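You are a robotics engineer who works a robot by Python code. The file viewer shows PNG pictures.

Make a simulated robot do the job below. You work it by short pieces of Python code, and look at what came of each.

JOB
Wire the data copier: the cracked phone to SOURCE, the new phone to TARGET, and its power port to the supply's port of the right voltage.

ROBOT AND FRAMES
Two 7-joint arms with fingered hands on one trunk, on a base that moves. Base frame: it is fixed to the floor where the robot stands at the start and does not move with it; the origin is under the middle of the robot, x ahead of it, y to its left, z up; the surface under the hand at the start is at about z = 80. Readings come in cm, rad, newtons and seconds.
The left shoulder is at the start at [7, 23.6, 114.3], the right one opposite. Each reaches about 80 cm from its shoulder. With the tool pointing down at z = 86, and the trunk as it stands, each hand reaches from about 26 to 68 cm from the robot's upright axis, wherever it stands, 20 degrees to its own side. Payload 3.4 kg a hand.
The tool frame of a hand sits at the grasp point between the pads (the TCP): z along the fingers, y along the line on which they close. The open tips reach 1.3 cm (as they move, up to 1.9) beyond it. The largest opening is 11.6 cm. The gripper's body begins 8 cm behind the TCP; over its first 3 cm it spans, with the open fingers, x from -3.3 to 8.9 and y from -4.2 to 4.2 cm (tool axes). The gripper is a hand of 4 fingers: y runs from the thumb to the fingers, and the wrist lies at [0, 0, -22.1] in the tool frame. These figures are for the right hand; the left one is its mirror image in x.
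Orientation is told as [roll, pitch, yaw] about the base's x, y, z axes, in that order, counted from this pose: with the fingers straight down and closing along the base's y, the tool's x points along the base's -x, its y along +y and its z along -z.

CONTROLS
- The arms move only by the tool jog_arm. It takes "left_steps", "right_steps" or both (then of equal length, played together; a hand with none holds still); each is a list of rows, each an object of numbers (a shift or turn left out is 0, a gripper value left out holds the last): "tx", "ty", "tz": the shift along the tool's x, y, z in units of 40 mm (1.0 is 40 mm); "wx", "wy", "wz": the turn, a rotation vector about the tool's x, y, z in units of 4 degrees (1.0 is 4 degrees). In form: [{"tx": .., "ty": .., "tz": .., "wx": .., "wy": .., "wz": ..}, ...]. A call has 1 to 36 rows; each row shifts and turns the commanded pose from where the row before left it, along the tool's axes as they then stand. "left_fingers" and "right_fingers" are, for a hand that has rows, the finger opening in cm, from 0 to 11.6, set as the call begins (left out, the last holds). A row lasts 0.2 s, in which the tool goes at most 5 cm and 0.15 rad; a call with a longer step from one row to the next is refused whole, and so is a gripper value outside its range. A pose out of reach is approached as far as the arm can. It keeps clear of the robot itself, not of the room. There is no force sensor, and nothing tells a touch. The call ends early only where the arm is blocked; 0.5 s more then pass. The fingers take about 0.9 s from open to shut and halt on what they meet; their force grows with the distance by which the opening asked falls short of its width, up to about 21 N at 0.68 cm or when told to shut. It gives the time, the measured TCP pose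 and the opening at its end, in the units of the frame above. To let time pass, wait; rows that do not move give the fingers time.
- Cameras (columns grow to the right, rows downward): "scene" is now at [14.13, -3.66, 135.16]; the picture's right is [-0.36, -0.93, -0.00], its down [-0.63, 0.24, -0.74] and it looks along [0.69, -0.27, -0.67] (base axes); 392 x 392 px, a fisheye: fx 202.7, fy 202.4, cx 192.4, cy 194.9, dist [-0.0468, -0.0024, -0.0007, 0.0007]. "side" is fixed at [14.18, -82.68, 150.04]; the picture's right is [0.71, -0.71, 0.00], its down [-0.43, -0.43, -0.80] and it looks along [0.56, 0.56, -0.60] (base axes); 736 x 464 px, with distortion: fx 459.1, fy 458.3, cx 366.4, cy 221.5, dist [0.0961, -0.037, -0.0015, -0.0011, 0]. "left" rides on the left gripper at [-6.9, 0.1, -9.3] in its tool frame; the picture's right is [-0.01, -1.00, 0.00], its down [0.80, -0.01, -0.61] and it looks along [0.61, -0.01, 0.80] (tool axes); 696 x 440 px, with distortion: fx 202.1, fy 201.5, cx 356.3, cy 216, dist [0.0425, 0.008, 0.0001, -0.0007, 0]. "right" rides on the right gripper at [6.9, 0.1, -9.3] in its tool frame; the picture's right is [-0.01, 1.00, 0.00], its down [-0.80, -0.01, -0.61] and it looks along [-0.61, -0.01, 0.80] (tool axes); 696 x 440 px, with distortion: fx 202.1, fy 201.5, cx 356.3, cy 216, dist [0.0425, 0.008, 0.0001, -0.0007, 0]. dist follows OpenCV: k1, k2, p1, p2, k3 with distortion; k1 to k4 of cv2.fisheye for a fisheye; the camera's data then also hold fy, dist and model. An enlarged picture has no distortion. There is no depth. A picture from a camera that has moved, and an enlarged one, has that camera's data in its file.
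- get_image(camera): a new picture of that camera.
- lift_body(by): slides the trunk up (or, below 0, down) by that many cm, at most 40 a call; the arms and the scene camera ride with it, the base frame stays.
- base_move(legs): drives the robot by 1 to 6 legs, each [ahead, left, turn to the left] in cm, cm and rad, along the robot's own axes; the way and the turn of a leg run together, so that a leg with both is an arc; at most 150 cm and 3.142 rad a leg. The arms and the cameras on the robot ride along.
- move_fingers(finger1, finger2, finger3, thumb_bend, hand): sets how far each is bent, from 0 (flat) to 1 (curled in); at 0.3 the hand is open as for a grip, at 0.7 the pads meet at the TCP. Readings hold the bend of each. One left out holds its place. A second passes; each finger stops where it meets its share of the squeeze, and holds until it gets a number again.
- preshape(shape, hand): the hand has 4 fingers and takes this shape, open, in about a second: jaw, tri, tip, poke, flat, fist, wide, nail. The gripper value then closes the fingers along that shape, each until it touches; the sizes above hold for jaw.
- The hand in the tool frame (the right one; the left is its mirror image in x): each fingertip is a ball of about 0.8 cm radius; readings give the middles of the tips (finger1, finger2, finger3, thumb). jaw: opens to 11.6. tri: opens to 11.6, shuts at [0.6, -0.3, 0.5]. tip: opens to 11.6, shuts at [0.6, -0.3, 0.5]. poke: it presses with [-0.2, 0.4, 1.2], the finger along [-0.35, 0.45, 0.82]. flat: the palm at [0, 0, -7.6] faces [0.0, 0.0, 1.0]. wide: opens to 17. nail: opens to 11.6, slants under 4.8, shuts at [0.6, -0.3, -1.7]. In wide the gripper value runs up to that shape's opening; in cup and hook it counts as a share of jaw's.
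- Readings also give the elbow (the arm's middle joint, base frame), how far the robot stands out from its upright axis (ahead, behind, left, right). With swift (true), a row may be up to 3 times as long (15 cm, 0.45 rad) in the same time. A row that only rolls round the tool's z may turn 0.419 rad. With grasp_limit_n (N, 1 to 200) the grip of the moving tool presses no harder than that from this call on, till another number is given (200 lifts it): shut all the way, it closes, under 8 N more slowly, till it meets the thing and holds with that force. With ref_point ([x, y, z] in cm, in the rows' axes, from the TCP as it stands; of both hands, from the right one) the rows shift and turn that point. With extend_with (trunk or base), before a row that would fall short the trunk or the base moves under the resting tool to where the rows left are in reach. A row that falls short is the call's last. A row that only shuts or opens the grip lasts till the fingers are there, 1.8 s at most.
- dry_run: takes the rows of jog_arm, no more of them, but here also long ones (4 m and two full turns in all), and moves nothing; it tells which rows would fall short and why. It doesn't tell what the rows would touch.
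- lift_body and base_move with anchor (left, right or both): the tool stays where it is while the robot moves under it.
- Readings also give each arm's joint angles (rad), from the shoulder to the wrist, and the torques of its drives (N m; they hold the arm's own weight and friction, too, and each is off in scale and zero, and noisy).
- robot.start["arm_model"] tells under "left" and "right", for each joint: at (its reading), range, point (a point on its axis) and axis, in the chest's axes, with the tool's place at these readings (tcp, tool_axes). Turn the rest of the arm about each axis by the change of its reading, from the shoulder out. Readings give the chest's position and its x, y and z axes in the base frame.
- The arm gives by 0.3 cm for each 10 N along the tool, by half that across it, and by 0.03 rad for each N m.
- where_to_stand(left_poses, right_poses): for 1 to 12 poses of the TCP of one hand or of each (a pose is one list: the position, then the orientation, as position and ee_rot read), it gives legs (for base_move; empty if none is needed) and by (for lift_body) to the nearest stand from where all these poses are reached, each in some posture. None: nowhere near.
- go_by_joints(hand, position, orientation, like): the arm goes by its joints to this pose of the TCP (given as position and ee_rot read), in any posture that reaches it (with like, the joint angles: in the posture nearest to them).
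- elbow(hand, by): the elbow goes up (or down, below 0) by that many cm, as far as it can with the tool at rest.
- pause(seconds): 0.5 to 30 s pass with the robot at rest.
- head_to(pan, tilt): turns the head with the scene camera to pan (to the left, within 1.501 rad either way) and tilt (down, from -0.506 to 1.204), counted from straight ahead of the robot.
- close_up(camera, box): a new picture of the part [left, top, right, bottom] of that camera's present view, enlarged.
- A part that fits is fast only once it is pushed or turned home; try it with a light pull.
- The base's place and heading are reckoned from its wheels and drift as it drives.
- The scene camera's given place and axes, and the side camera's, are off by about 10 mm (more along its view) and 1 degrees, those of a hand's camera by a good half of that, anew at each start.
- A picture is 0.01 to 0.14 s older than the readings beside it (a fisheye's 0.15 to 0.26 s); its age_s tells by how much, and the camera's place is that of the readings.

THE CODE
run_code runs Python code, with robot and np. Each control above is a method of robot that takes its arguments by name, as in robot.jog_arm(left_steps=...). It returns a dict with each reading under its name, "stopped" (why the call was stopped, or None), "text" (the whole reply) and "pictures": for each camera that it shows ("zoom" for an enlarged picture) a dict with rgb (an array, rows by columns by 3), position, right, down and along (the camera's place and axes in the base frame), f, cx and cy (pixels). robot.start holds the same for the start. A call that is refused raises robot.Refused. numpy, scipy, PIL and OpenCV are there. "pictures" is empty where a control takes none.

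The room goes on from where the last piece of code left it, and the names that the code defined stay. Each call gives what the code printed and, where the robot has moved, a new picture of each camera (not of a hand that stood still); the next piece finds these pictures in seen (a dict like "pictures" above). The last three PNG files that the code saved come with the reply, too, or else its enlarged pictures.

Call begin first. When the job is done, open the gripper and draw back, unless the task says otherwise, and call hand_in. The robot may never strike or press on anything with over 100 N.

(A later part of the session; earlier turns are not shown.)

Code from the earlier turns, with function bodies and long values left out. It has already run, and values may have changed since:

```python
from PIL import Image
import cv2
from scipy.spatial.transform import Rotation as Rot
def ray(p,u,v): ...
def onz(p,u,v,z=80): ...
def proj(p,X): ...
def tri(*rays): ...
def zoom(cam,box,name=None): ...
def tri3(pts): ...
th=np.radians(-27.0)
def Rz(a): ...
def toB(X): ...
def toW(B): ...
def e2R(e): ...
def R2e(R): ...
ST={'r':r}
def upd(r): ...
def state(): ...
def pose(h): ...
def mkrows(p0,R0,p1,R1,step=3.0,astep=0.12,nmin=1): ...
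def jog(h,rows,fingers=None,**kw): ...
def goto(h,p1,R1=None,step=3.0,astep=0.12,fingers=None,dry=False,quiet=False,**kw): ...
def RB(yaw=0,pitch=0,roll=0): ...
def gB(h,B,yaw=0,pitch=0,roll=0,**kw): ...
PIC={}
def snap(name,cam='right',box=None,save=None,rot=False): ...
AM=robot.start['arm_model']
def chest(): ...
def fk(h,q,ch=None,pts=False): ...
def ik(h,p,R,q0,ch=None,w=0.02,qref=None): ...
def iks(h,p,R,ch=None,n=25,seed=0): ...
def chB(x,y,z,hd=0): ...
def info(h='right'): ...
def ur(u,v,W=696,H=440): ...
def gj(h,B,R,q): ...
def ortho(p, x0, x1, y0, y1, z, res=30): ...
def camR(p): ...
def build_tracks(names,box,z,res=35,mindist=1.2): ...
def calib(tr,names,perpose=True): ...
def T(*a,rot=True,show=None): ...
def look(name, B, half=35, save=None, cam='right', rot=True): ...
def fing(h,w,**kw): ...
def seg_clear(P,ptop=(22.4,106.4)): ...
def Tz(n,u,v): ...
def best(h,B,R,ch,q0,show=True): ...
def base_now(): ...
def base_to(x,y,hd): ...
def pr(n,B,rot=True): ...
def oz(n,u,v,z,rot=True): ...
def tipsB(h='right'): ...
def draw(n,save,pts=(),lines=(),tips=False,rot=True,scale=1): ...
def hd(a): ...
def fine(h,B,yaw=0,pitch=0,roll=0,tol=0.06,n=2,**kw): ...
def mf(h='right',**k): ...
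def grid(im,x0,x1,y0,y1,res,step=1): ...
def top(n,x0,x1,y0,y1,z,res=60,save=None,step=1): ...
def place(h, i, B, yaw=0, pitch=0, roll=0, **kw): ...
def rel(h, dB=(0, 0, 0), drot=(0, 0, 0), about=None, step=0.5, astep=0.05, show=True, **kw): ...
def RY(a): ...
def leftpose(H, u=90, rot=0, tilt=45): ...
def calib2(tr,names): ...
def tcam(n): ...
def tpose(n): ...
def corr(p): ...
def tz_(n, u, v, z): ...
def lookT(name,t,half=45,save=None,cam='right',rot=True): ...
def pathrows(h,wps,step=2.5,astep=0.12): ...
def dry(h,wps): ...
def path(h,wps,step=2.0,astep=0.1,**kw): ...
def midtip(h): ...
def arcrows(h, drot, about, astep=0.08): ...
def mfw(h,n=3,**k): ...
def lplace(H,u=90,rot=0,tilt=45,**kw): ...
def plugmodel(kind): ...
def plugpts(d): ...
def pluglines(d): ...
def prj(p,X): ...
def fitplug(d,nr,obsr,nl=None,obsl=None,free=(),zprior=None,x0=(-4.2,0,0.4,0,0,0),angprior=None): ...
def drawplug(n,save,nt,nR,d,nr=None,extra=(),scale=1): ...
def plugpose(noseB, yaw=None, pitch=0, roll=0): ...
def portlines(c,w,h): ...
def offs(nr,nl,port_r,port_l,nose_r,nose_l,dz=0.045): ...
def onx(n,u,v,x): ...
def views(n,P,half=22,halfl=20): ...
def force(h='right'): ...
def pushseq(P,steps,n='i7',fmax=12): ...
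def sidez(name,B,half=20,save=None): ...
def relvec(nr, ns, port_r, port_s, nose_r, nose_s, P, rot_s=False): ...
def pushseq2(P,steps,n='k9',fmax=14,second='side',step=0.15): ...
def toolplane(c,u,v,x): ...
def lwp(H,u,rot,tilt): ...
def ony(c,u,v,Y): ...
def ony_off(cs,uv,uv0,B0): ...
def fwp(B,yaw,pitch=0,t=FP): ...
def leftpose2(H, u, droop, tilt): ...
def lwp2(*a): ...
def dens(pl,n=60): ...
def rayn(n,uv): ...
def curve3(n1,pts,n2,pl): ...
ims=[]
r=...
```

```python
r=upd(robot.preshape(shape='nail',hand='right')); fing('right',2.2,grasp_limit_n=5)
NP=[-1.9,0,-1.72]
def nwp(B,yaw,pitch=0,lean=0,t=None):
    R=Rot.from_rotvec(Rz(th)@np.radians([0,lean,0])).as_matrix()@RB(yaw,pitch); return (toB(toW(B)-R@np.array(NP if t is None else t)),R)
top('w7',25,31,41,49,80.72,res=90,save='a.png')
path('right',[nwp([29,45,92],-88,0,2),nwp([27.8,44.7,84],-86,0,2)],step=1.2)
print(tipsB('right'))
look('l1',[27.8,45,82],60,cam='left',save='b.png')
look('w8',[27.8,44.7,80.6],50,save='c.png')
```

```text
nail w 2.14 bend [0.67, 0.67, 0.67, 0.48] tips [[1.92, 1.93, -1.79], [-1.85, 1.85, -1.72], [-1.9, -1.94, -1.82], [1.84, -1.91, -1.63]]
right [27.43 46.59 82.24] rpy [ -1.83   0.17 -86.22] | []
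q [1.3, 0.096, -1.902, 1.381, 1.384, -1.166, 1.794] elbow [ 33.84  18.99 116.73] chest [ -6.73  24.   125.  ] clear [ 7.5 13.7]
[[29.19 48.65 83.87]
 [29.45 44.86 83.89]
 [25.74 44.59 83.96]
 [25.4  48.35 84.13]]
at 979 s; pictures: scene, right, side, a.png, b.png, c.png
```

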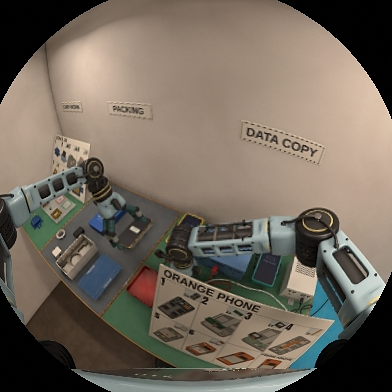

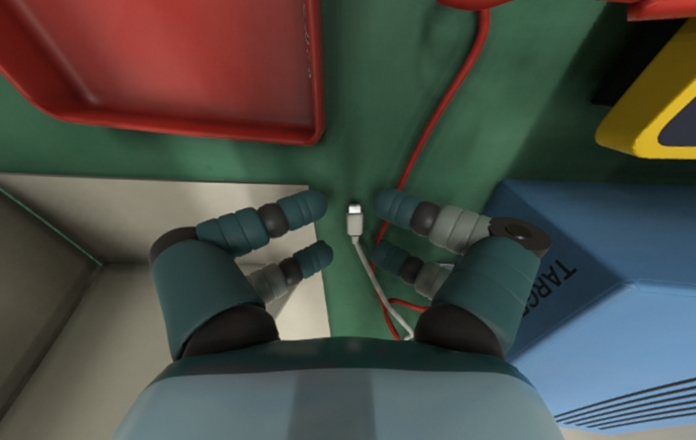

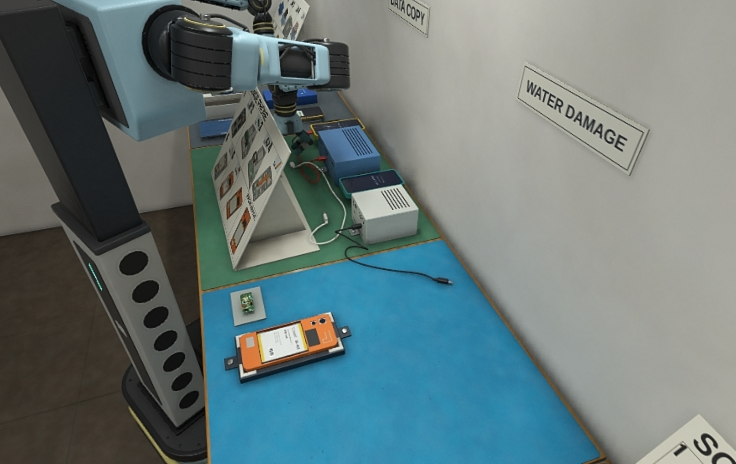

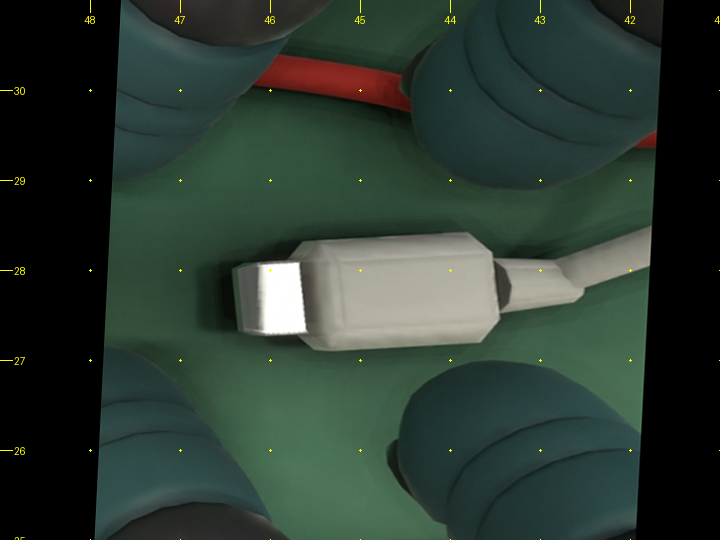

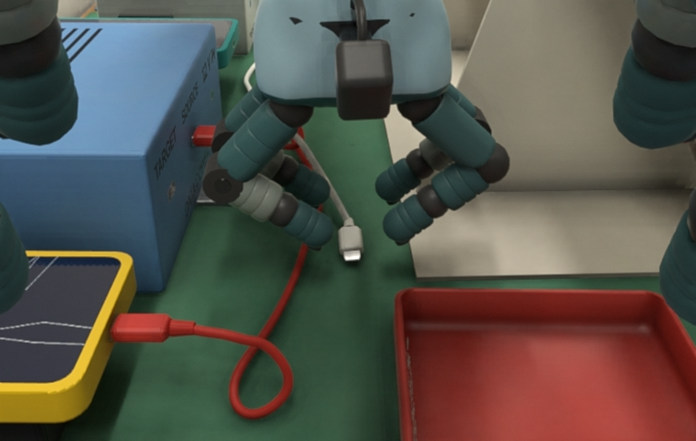

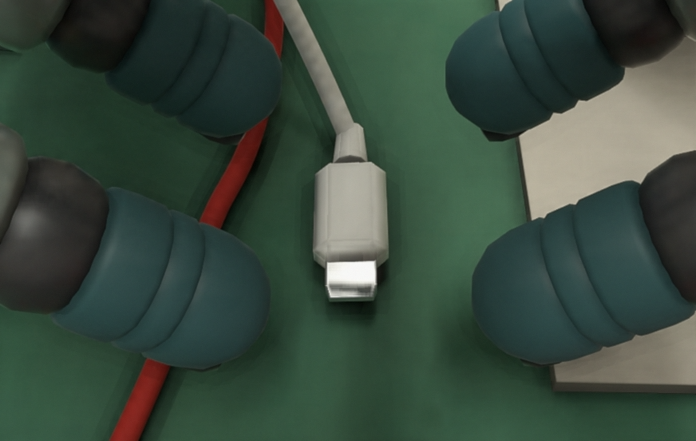

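```python
fing('right',1.7)
def nplace(B,yaw,pitch=0,lean=0,step=0.5,t=None,n=2):
    b,R=nwp(B,yaw,pitch,lean,t); goto('right',toW(b),R,step=step,quiet=True)
    for i in range(n):
        if np.linalg.norm(toB(pose('right')[0])-b)>0.08: goto('right',toW(b),R,step=step,quiet=True)
    print('mid',midtip('right'),'err',toB(pose('right')[0])-b)
nplace([27.72,44.55,81.7],-87,0,1)
nplace([27.72,44.55,80.95],-87,0,1,step=0.25,n=1)
print(tipsB('right')); info('right')
lookT('w5',[-1.9,0,-1.2],40)
fing('right',0,grasp_limit_n=5)
lookT('w6',[-1.9,0,-1.2],40)
Image.fromarray(np.vstack([PIC[k]['rgb'][::-1,::-1] for k in('w5','w6')])).save('c.png')
print(tipsB('right'))
```

```text
nail w 1.7 bend [0.69, 0.69, 0.69, 0.48] tips [[1.91, 1.67, -1.74], [-1.96, 1.65, -1.7], [-1.89, -1.76, -1.78], [1.9, -1.71, -1.76]]
mid [27.69 44.48 81.72] err [ 0.03 -0.04 -0.  ]
mid [27.8  44.66 80.97] err [ 0.1   0.1  -0.03]
[[29.29 48.56 80.9 ]
 [29.53 44.76 80.93]
 [26.08 44.56 81.02]
 [26.09 48.35 80.94]]
q [1.258, 0.065, -1.948, 1.306, 1.372, -1.11, 1.784] elbow [ 32.65  19.47 115.52] chest [ -6.71  24.05 124.77] clear [ 8.3 12.5]
nail w 0.0 bend [0.75, 0.72, 0.72, 0.58] tips [[1.92, 0.71, -1.5], [-1.88, 1.33, -1.67], [-1.92, -1.35, -1.64], [1.84, -0.39, -1.51]]
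[[28.37 48.36 80.85]
 [29.21 44.6  80.99]
 [26.53 44.41 81.02]
 [27.28 48.22 80.89]]
at 986 s; pictures: scene, right, side, c.png
```

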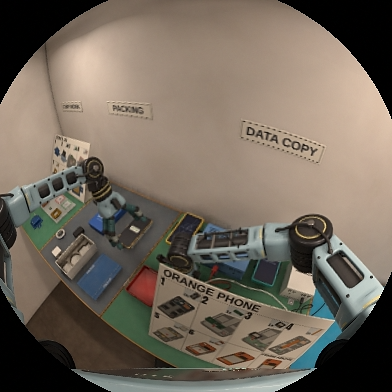

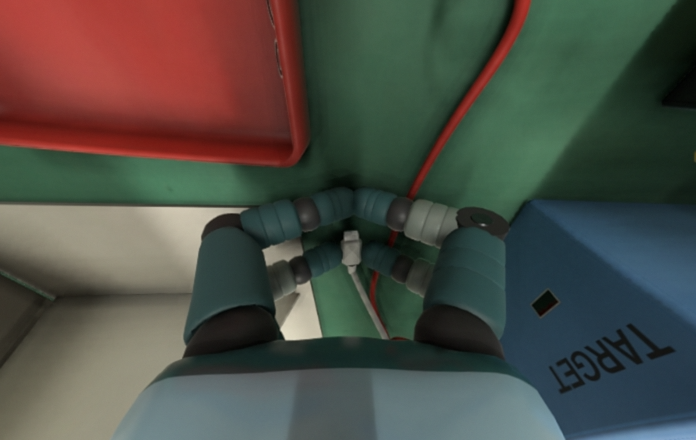

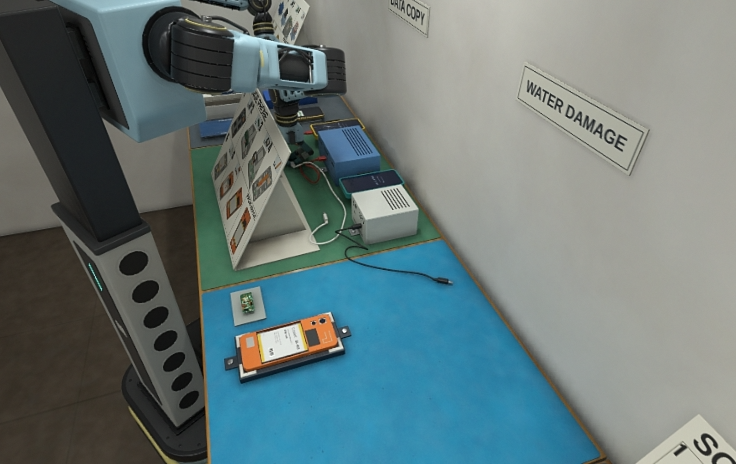

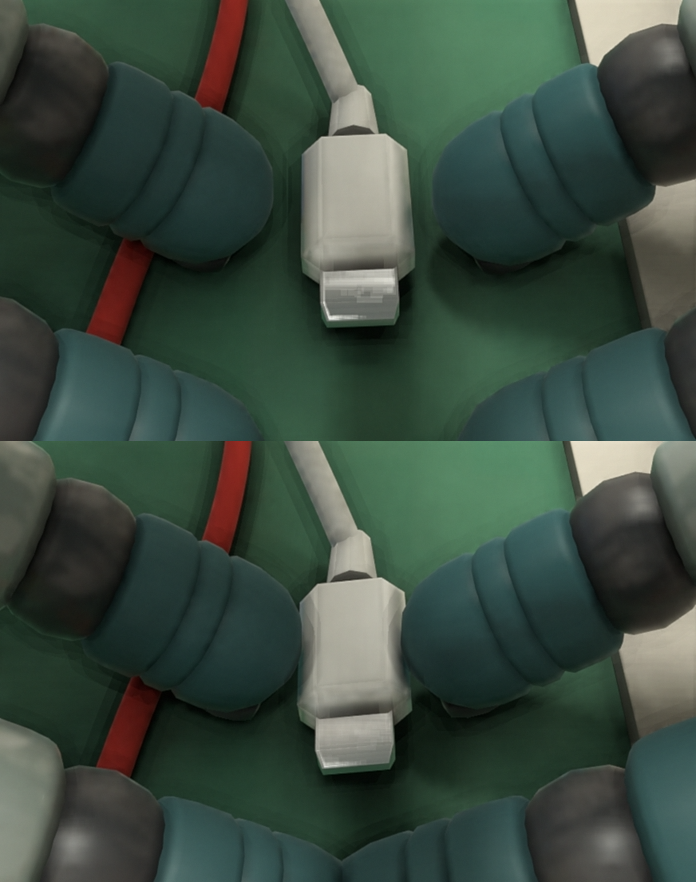

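```python
rel('right',[0,0,1.0],step=0.4); print(ST['r']['right_fingertips'])
lookT('w5',[-1.9,0,-1.2],40); a=look('l1',[27.8,45,81.6],16,cam='left')['rgb'][::-1,::-1]
upd(robot.pause(seconds=5)); print(ST['r']['right_fingertips'])
lookT('w6',[-1.9,0,-1.2],40); b=look('l1',[27.8,45,81.6],16,cam='left')['rgb'][::-1,::-1]
Image.fromarray(np.hstack([np.vstack([PIC[k]['rgb'][::-1,::-1] for k in('w5','w6')]),np.vstack([a,b])])).save('c.png')
```

```text
right [27.63 46.39 80.17] rpy [ -1.26   0.17 -86.85] w 0.0
[[1.93, 0.69, -1.55], [-1.79, 1.05, -1.91], [-1.85, -1.01, -1.88], [1.89, -0.47, -1.73]]
[[1.93, 0.69, -1.55], [-1.79, 1.05, -1.91], [-1.85, -1.01, -1.88], [1.89, -0.47, -1.73]]
at 992 s; pictures: scene, right, side, c.png
```

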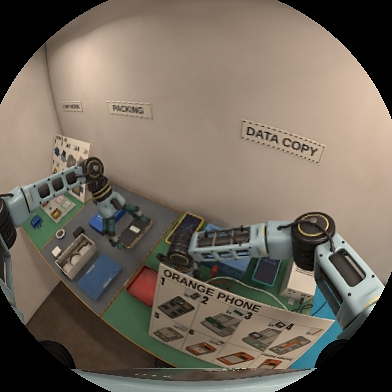

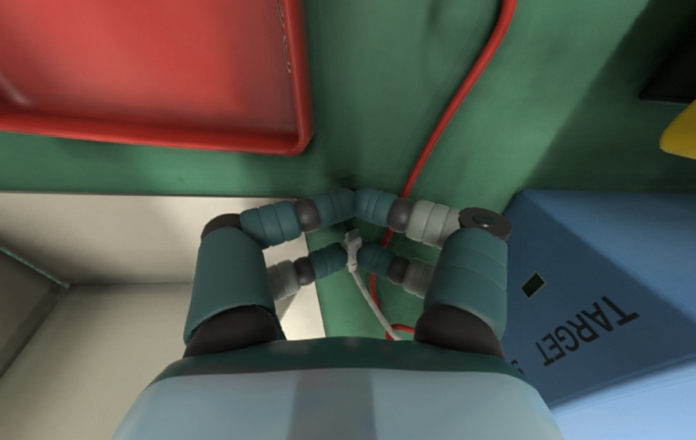

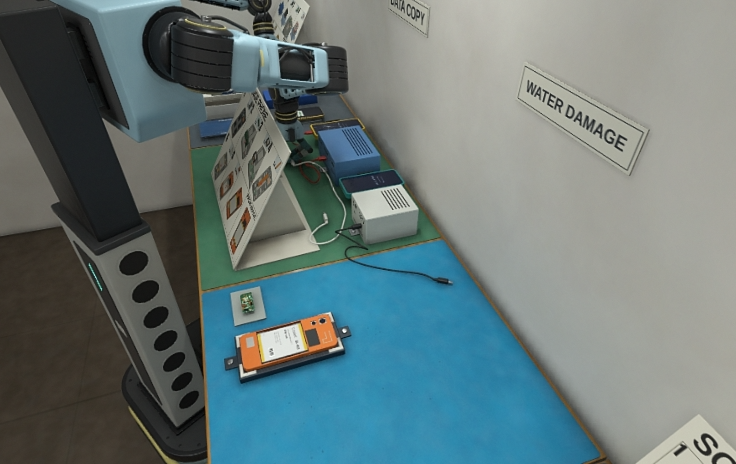

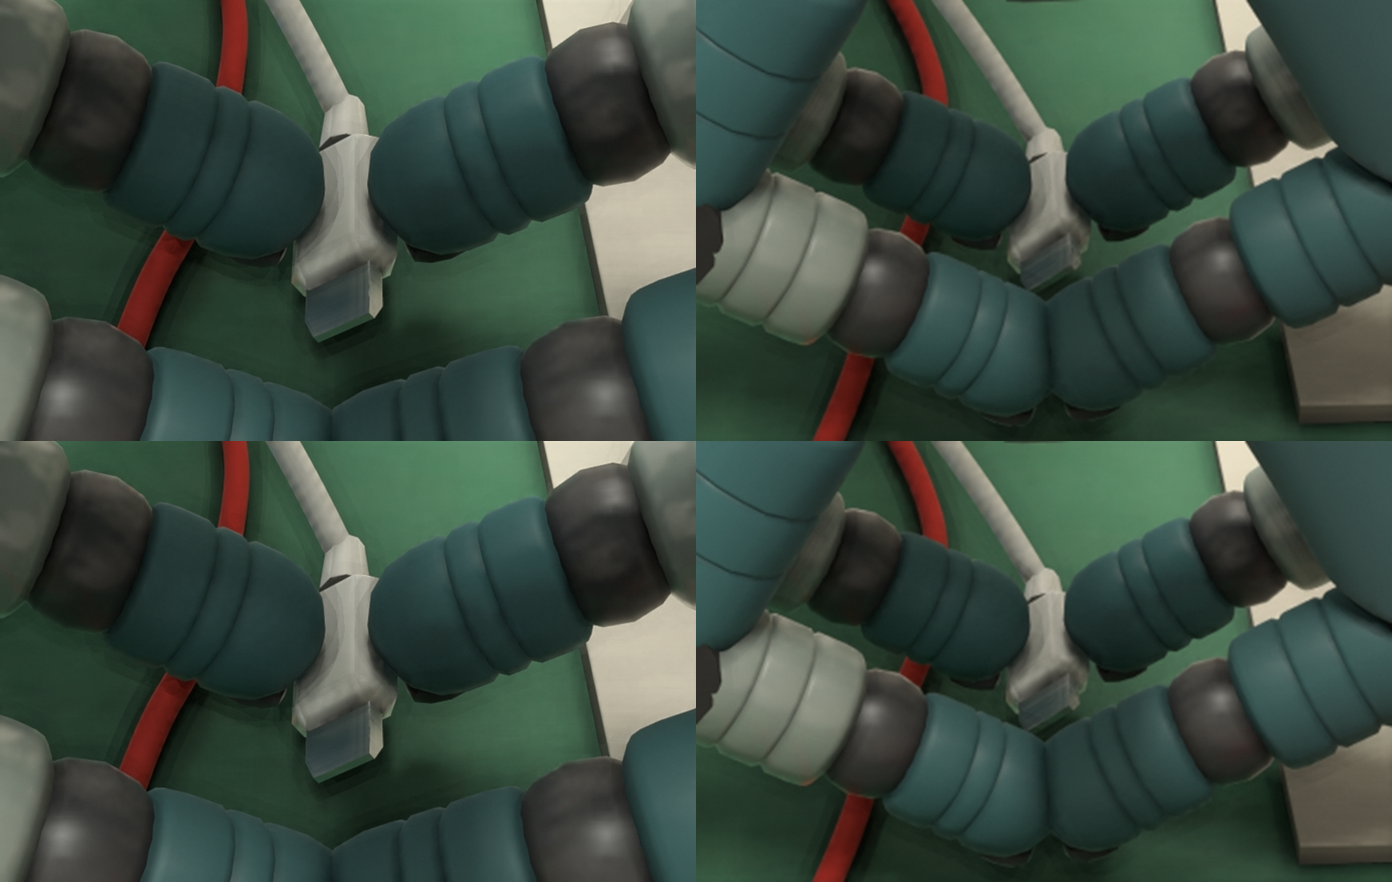

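```python
print(AM['right']['range'])
wps=[nwp([28.2,44,86],-88,0,1),nwp([30.5,41,90.5],-92),nwp([35,36,90.8],-112),nwp([38.3,31.3,90.5],-135)]
dry('right',wps)
path('right',wps[:2],step=0.6,astep=0.04)
lookT('w5',[-1.9,0,-1.2],40,save='c.png')
snap('s',cam='side',box=[270,110,450,290],save='b.png')
```

```text
[[-1.15192, 2.96706], [-0.40143, 2.56563], [-2.56563, 2.56563], [0.03491, 2.51327], [-2.86234, 2.86234], [-2.00713, 2.00713], [-3.00197, 3.00197]]
every row is in reach
right [30.47 42.99 88.96] rpy [ -0.23   0.11 -91.89] | []
q [1.466, 0.291, -1.868, 1.642, 1.44, -1.25, 1.918] elbow [ 36.43  14.69 120.94] chest [ -6.72  24.   124.55] clear [10.6 16.4]
at 996 s; pictures: scene, right, side, c.png, b.png
```

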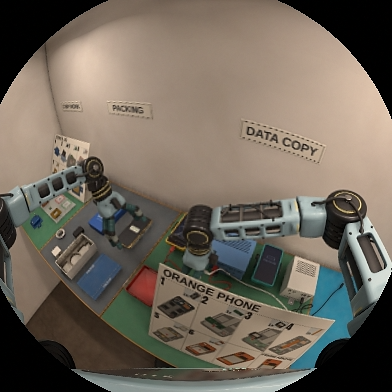

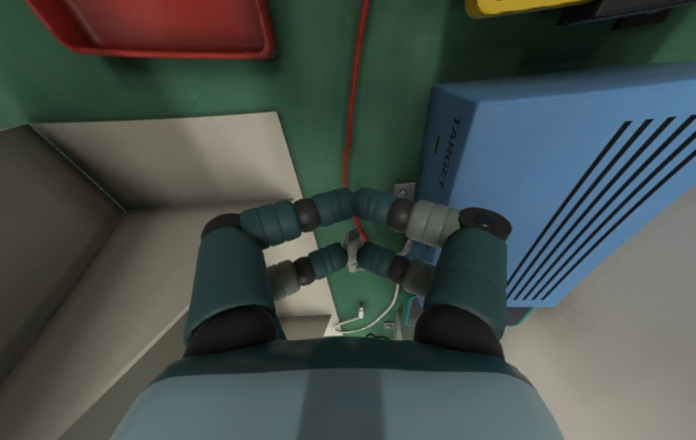

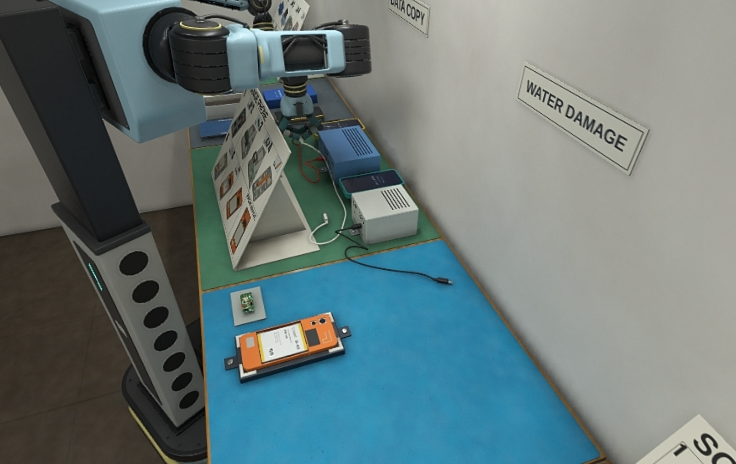

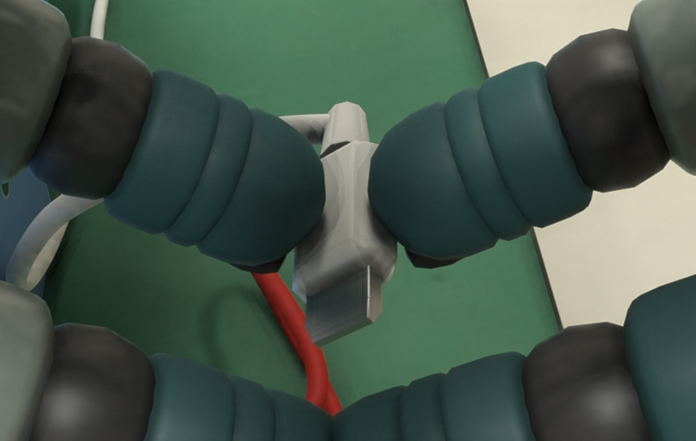

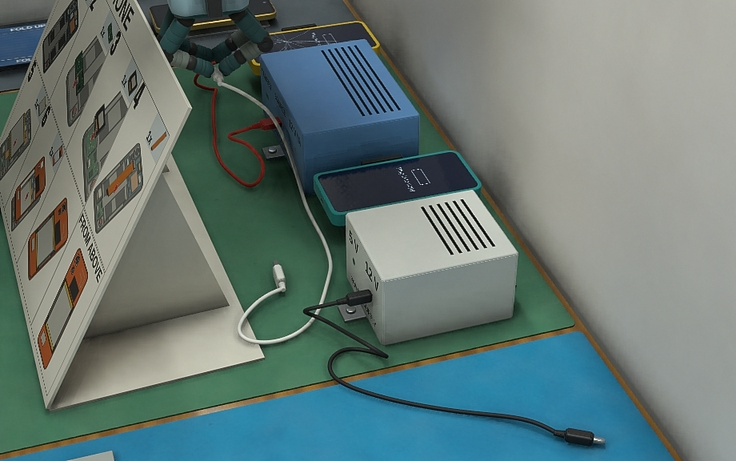

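```python
path('right',[nwp([33,36,91],-105),nwp([36,32.5,91],-125),nwp([38.3,31.3,90.6],-135)],step=0.6,astep=0.04)
lookT('w5',[-1.9,0,-0.2],80,save='c.png')
snap('s',cam='side',box=[280,110,440,270],save='b.png')
look('l1',[37,30,87],50,cam='left',save='a.png')
```

```text
right [39.71 32.73 88.74] rpy [  -0.11   -0.23 -134.75] | []
q [1.477, 0.679, -1.883, 1.752, 1.422, -1.222, 2.393] elbow [ 37.75   4.12 121.9 ] chest [ -6.59  23.95 124.95] clear [19.  17.2]
at 1001 s; pictures: scene, right, side, c.png, b.png, a.png
```

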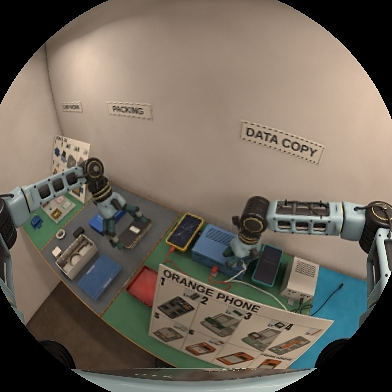

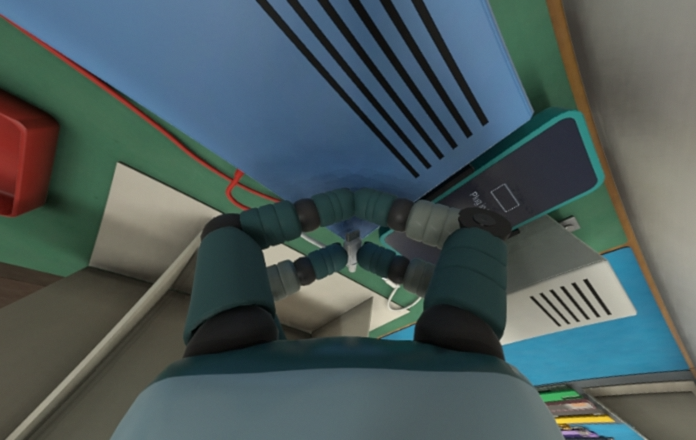

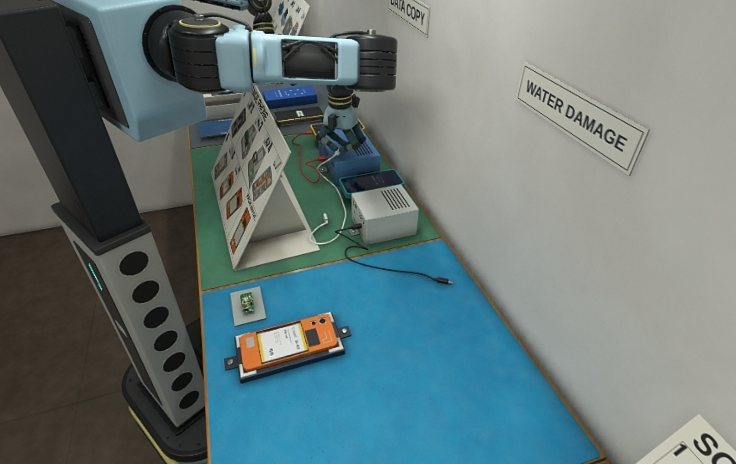

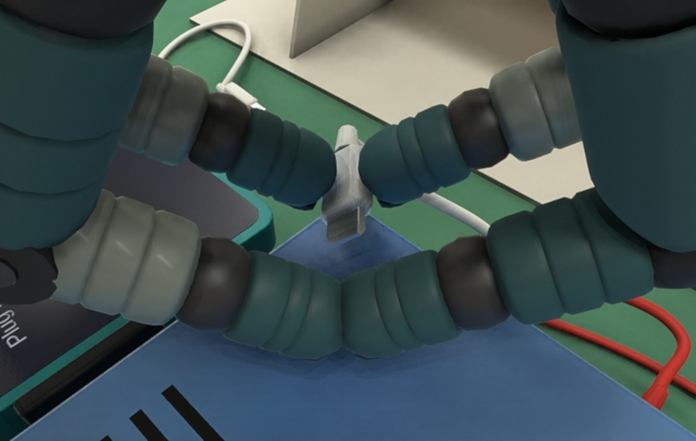

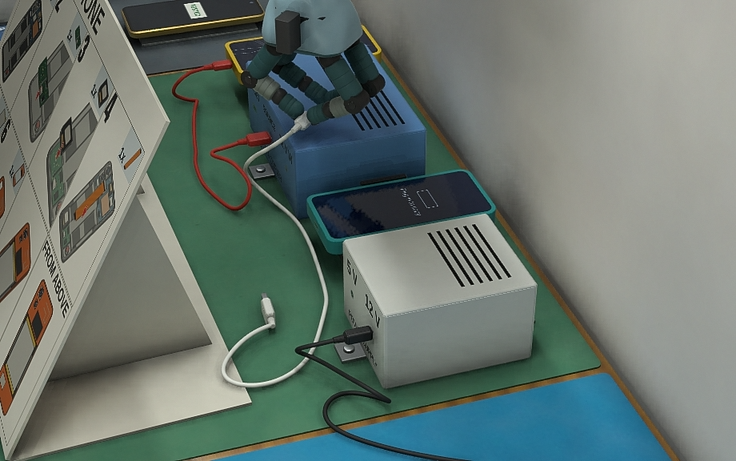

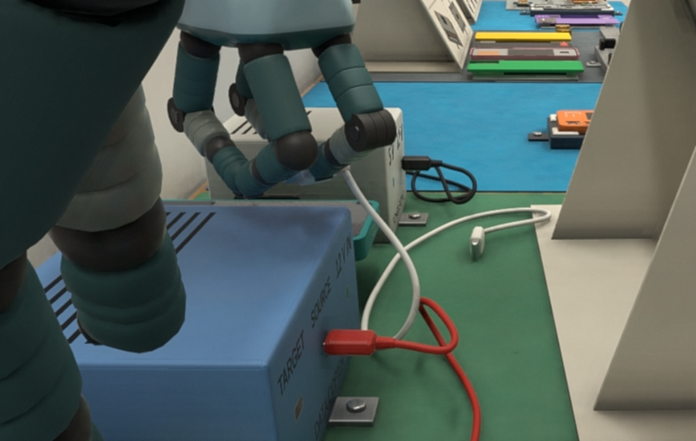

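```python
print(oz('w5',15,405,87.9),oz('w5',300,231,87.9),oz('w5',640,400,87.9),oz('w5',400,238,87.9))
T(('w5',347,203),('l1',349,207),show='apex')
nplace([38.2,31.2,89.5],-135,step=0.3)
lookT('w5',[-1.9,0,-1.0],50); a=look('l1',[37.8,30.8,88.3],16,cam='left')['rgb'][::-1,::-1]
nplace([38.2,31.2,89.05],-135,step=0.15,n=0)
lookT('w6',[-1.9,0,-1.0],50); b=look('l1',[37.8,30.8,88.3],16,cam='left')['rgb'][::-1,::-1]
Image.fromarray(np.hstack([np.vstack([PIC[k]['rgb'][::-1,::-1] for k in('w5','w6')]),np.vstack([a,b])])).save('c.png')
sidez('s3',[37.5,30.5,88.3],14,save='b.png'); print(ST['r']['right_fingertips'])
```

```text
[46.36 29.44 87.9 ] [38.84 30.1  87.9 ] [37.15 38.65 87.9 ] [37.2  32.13 87.9 ]
apex [36.79 29.88 87.5 ] [0.13 0.13]
mid [38.27 31.22 89.69] err [ 0.02 -0.03  0.02]
mid [38.28 31.26 89.27] err [-0.    0.03  0.05]
[[1.93, 0.69, -1.55], [-1.79, 1.05, -1.91], [-1.85, -1.01, -1.88], [1.89, -0.47, -1.73]]
at 1004 s; pictures: scene, right, side, c.png, b.png
```

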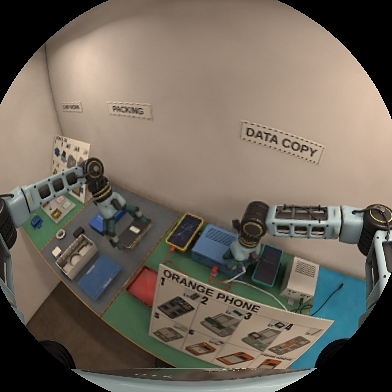

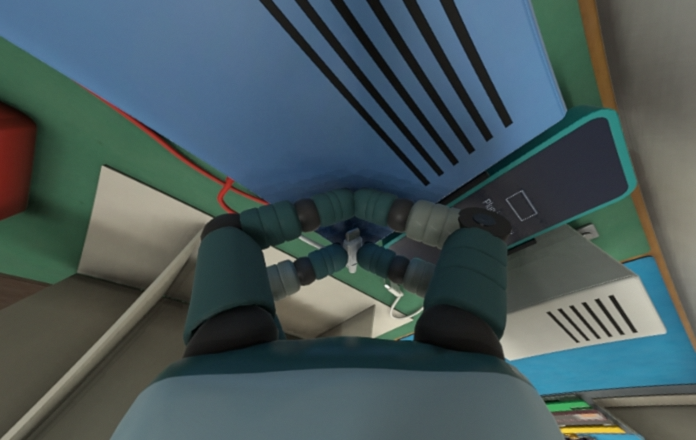

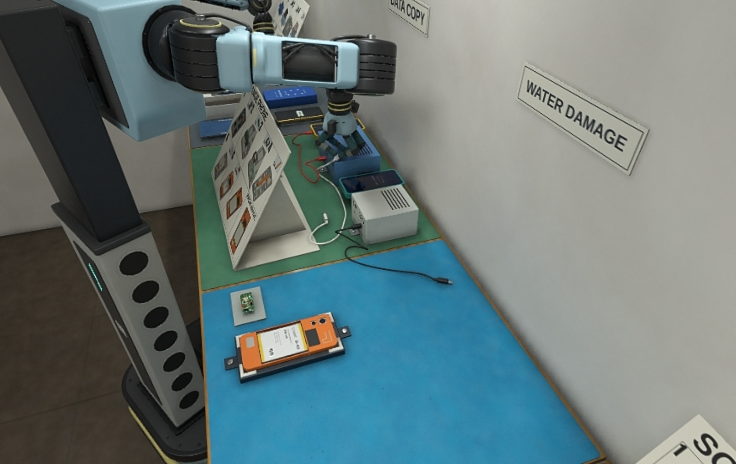

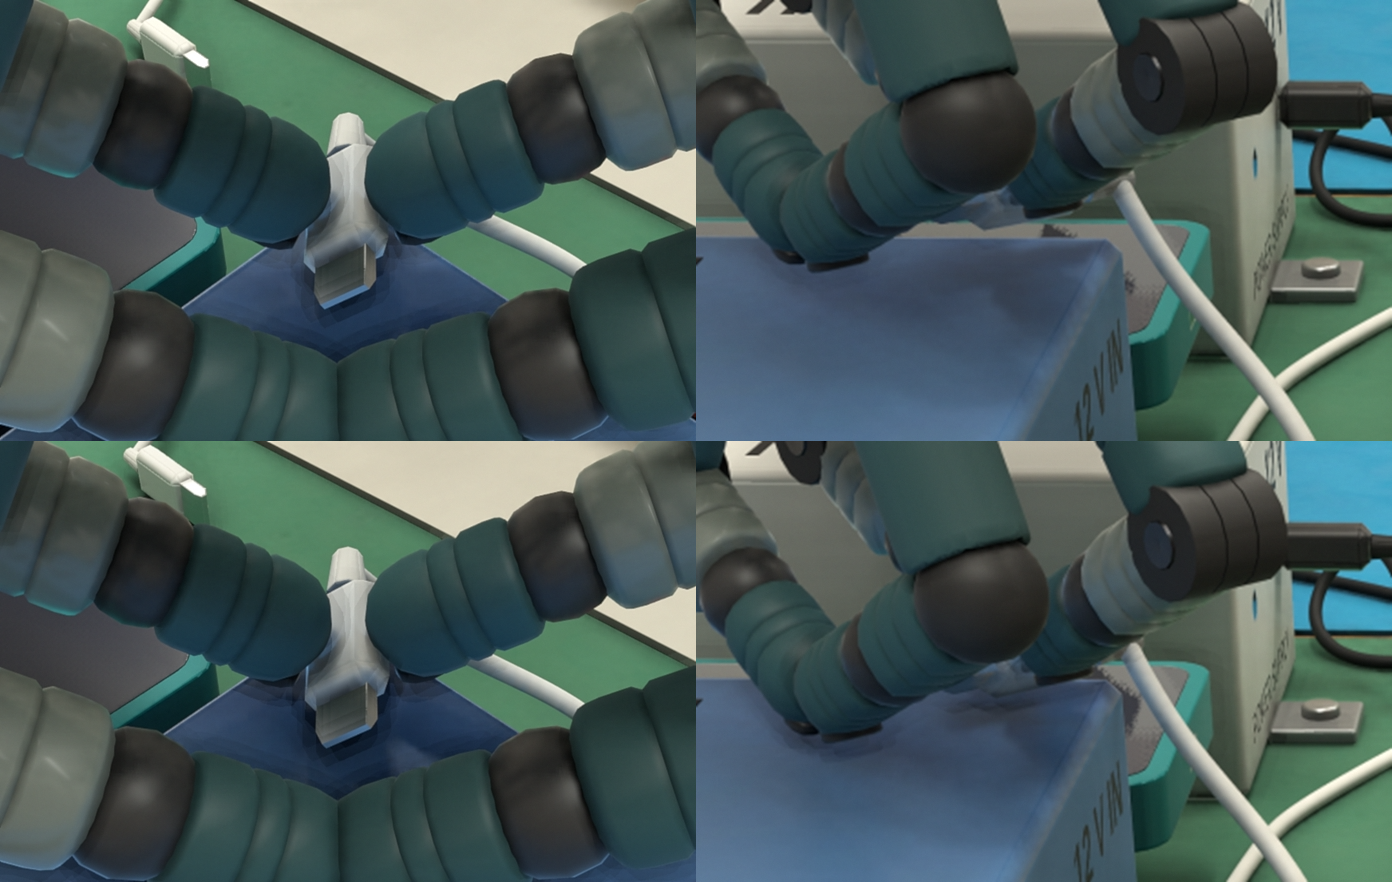

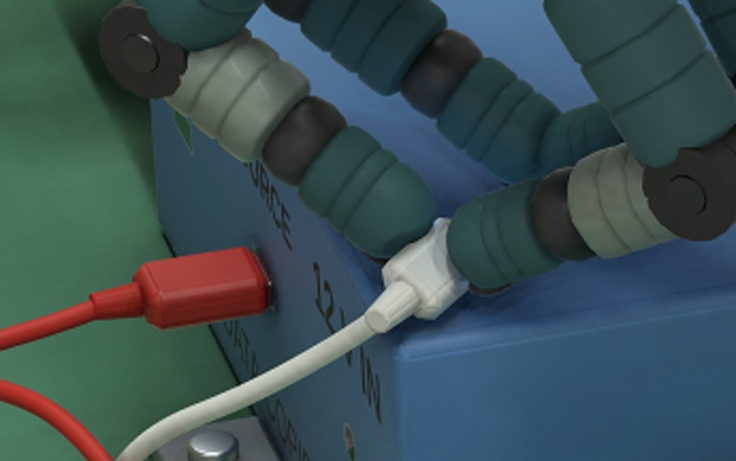

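```python
nplace([38.2,31.2,89.4],-135,4,step=0.3,n=0)
nplace([40.0,32.6,89.4],-135,4,step=0.4,n=0)
nplace([40.0,32.6,88.85],-135,4,step=0.15,n=1); print(ST['r']['right_fingertips'],ST['r']['right_joint torques'])
lookT('w5',[-1.9,0,-1.0],50); a=sidez('s3',[39,31.8,88.3],14)['rgb'][:440,20:716]
fing('right',1.3,grasp_limit_n=5)
lookT('w6',[-1.9,0,-1.0],50); b=sidez('s3',[39,31.8,88.3],14)['rgb'][:440,20:716]
Image.fromarray(np.hstack([np.vstack([PIC[k]['rgb'][::-1,::-1] for k in('w5','w6')]),np.vstack([a,b])])).save('c.png')
```

```text
mid [38.28 31.13 89.55] err [ 0.   -0.11 -0.05]
mid [40.   32.83 89.56] err [-0.06  0.19 -0.03]
mid [40.07 32.52 89.14] err [ 0.02 -0.08  0.03]
[[1.93, 0.69, -1.55], [-1.79, 1.05, -1.91], [-1.89, -0.97, -2.05], [1.89, -0.47, -1.73]] [8.65, -1.16, 6.6, -0.36, -0.17, 0.21, -0.08]
nail w 1.23 bend [0.71, 0.71, 0.71, 0.48] tips [[1.9, 1.38, -1.69], [-1.87, 1.44, -1.73], [-1.9, -1.54, -1.64], [1.93, -1.36, -1.67]]
Traceback (most recent call last):
  File "code205", line 7, in <module>
    Image.fromarray(np.hstack([np.vstack([PIC[k]['rgb'][::-1,::-1] for k in('w5','w6')]),np.vstack([a,b])])).save('c.png')
                    ~~~~~~~~~^^^^^^^^^^^^^^^^^^^^^^^^^^^^^^^^^^^^^^^^^^^^^^^^^^^^^^^^^^^^^^^^^^^^^^^^^^^^^^
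ValueError: all the input array dimensions except for the concatenation axis must match exactly, but along dimension 0, the array at index 0 has size 882 and the array at index 1 has size 880
at 1011 s; pictures: scene, right, side, 1768_zoom.png, 1771_zoom.png, 1772_zoom.png
```

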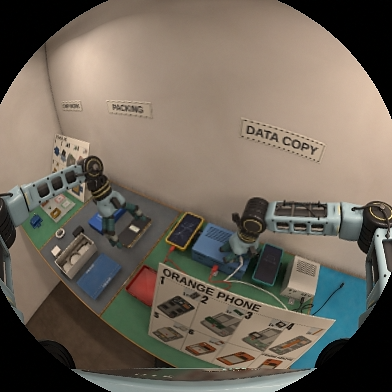

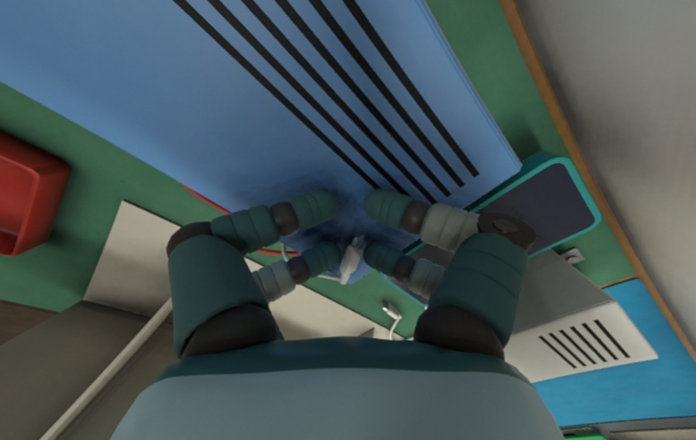

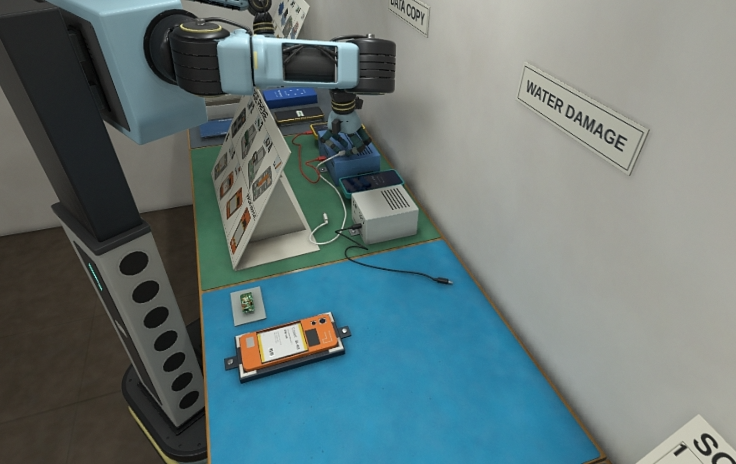

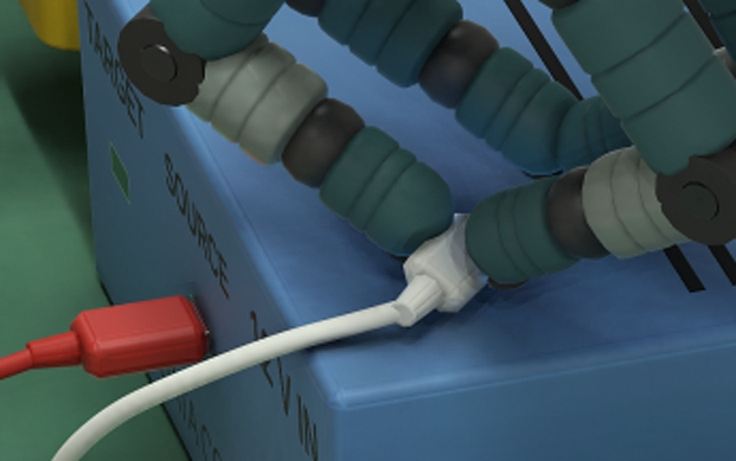

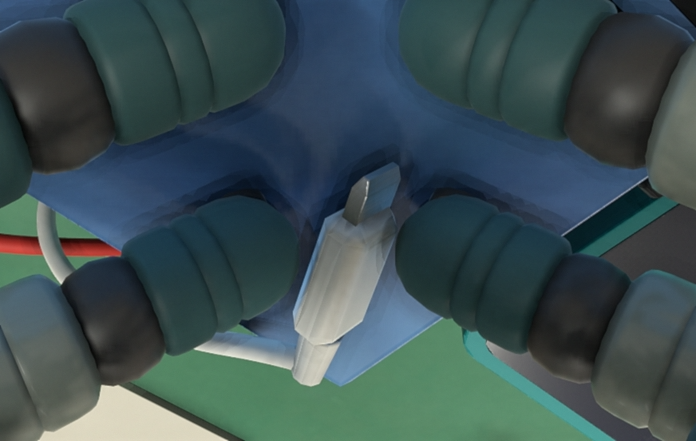

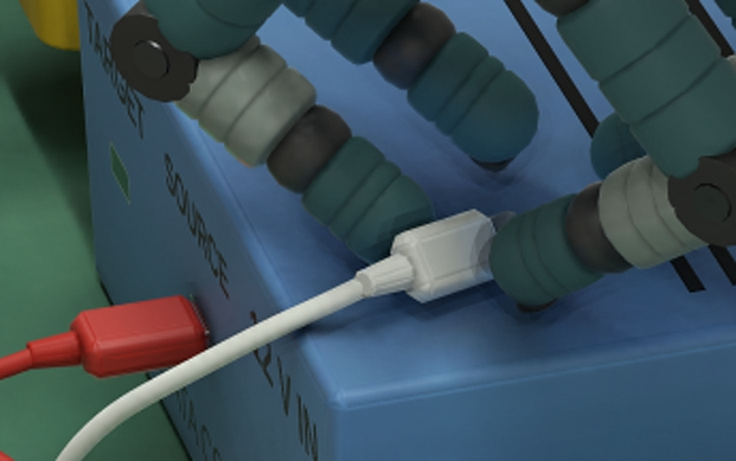

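```python
def tile(rows,save='c.png'):
    out=[]
    for r_ in rows:
        ims=[(PIC[k]['rgb'][::-1,::-1] if PIC[k]['cam'] in('left','right') else PIC[k]['rgb']) if isinstance(k,str) else k for k in r_]
        out.append(np.hstack([cv2.resize(np.ascontiguousarray(i),(696,440)) for i in ims]))
    Image.fromarray(np.vstack(out)).save(save)
import cv2
fing('right',2.0)
lookT('w5',[-1.9,0,-1.0],50); sidez('s3',[39,31.8,88.3],14)
upd(robot.pause(seconds=2))
fing('right',2.8)
lookT('w6',[-1.9,0,-1.0],50); sidez('s4',[39,31.8,88.3],14)
tile([['w5','s3'],['w6','s4']])
```

```text
nail w 1.98 bend [0.68, 0.69, 0.68, 0.48] tips [[1.9, 1.77, -1.69], [-1.93, 1.78, -1.7], [-1.87, -1.75, -1.71], [1.82, -1.84, -1.69]]
nail w 2.7 bend [0.65, 0.65, 0.64, 0.48] tips [[1.9, 2.21, -1.72], [-1.86, 2.03, -1.69], [-1.9, -2.23, -1.7], [1.85, -2.19, -1.65]]
at 1015 s; pictures: scene, right, side, c.png
```

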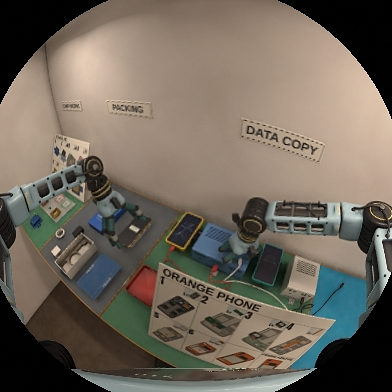

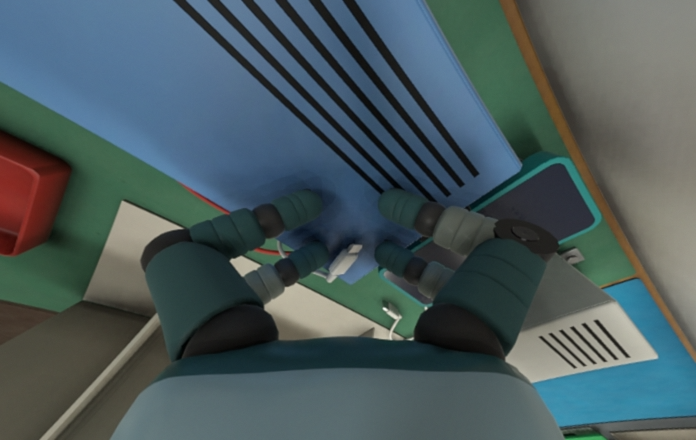

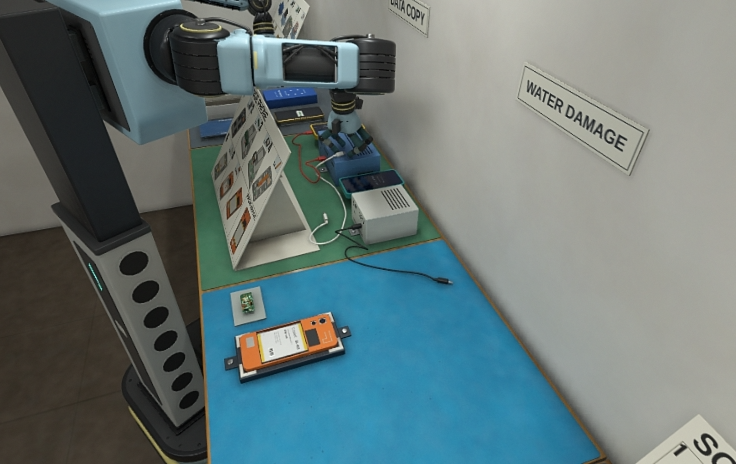

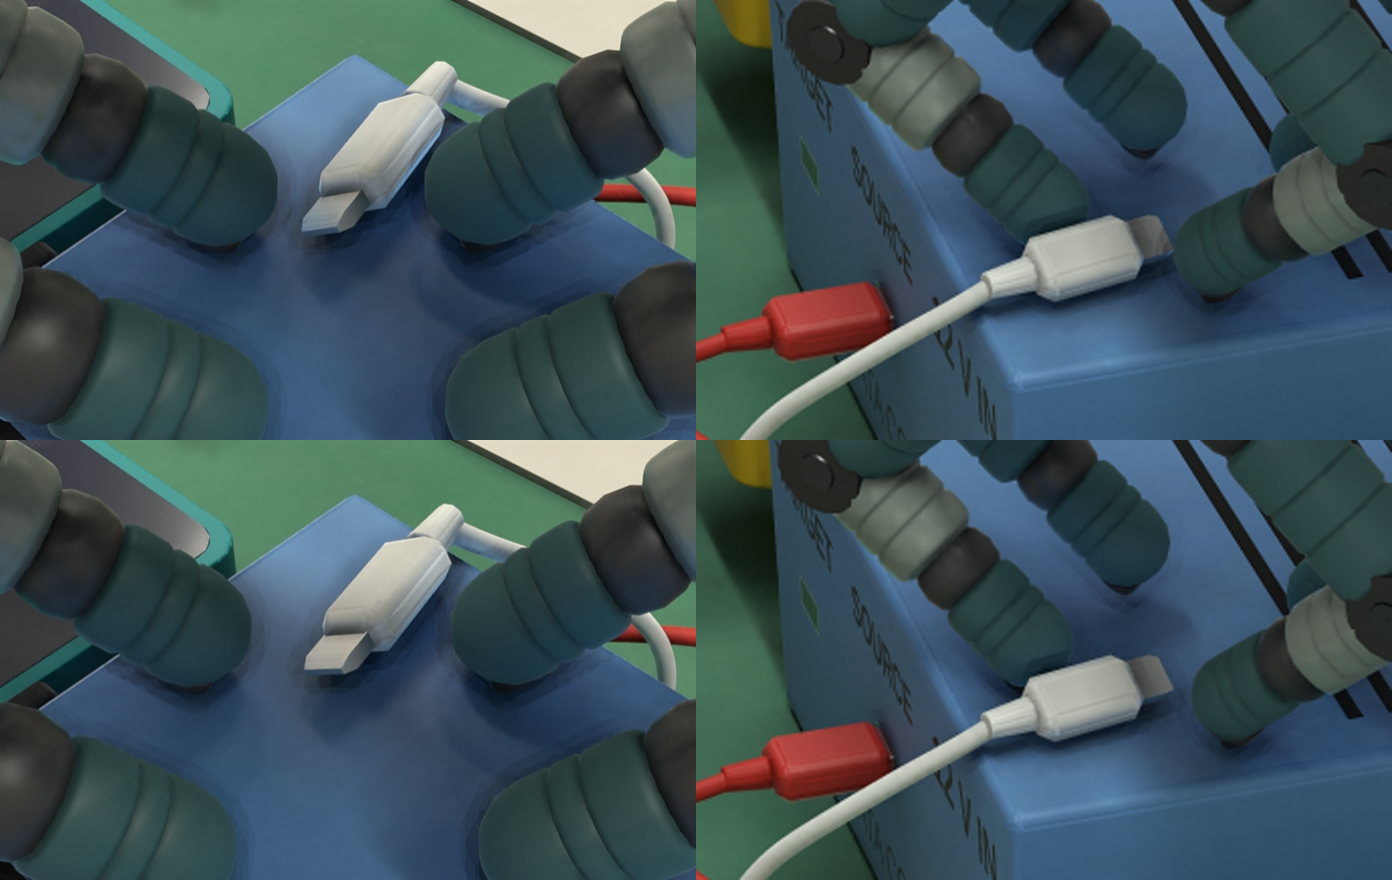

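```python
rel('right',[0,0,3],step=0.5)
look('w7',[38.8,32,88.4],28)
rel('right',[-1,-2,4],step=1)
look('w8',[38.8,32,88.4],20); sidez('s4',[39,31.8,88.3],8)
look('l1',[38.8,32,88.4],12,cam='left')
tile([['w7','w8'],['l1','s4']])
snap('w9',save='a.png',rot=True)
top('w9',34,58,14,50,80.0,res=25,save='b.png',step=2)
```

```text
right [41.4  34.16 90.13] rpy [  -0.06    4.41 -135.38] w 2.73
right [40.6  31.95 94.17] rpy [  -0.06    4.41 -135.38] w 2.73
at 1018 s; pictures: scene, right, side, c.png, a.png, b.png
```

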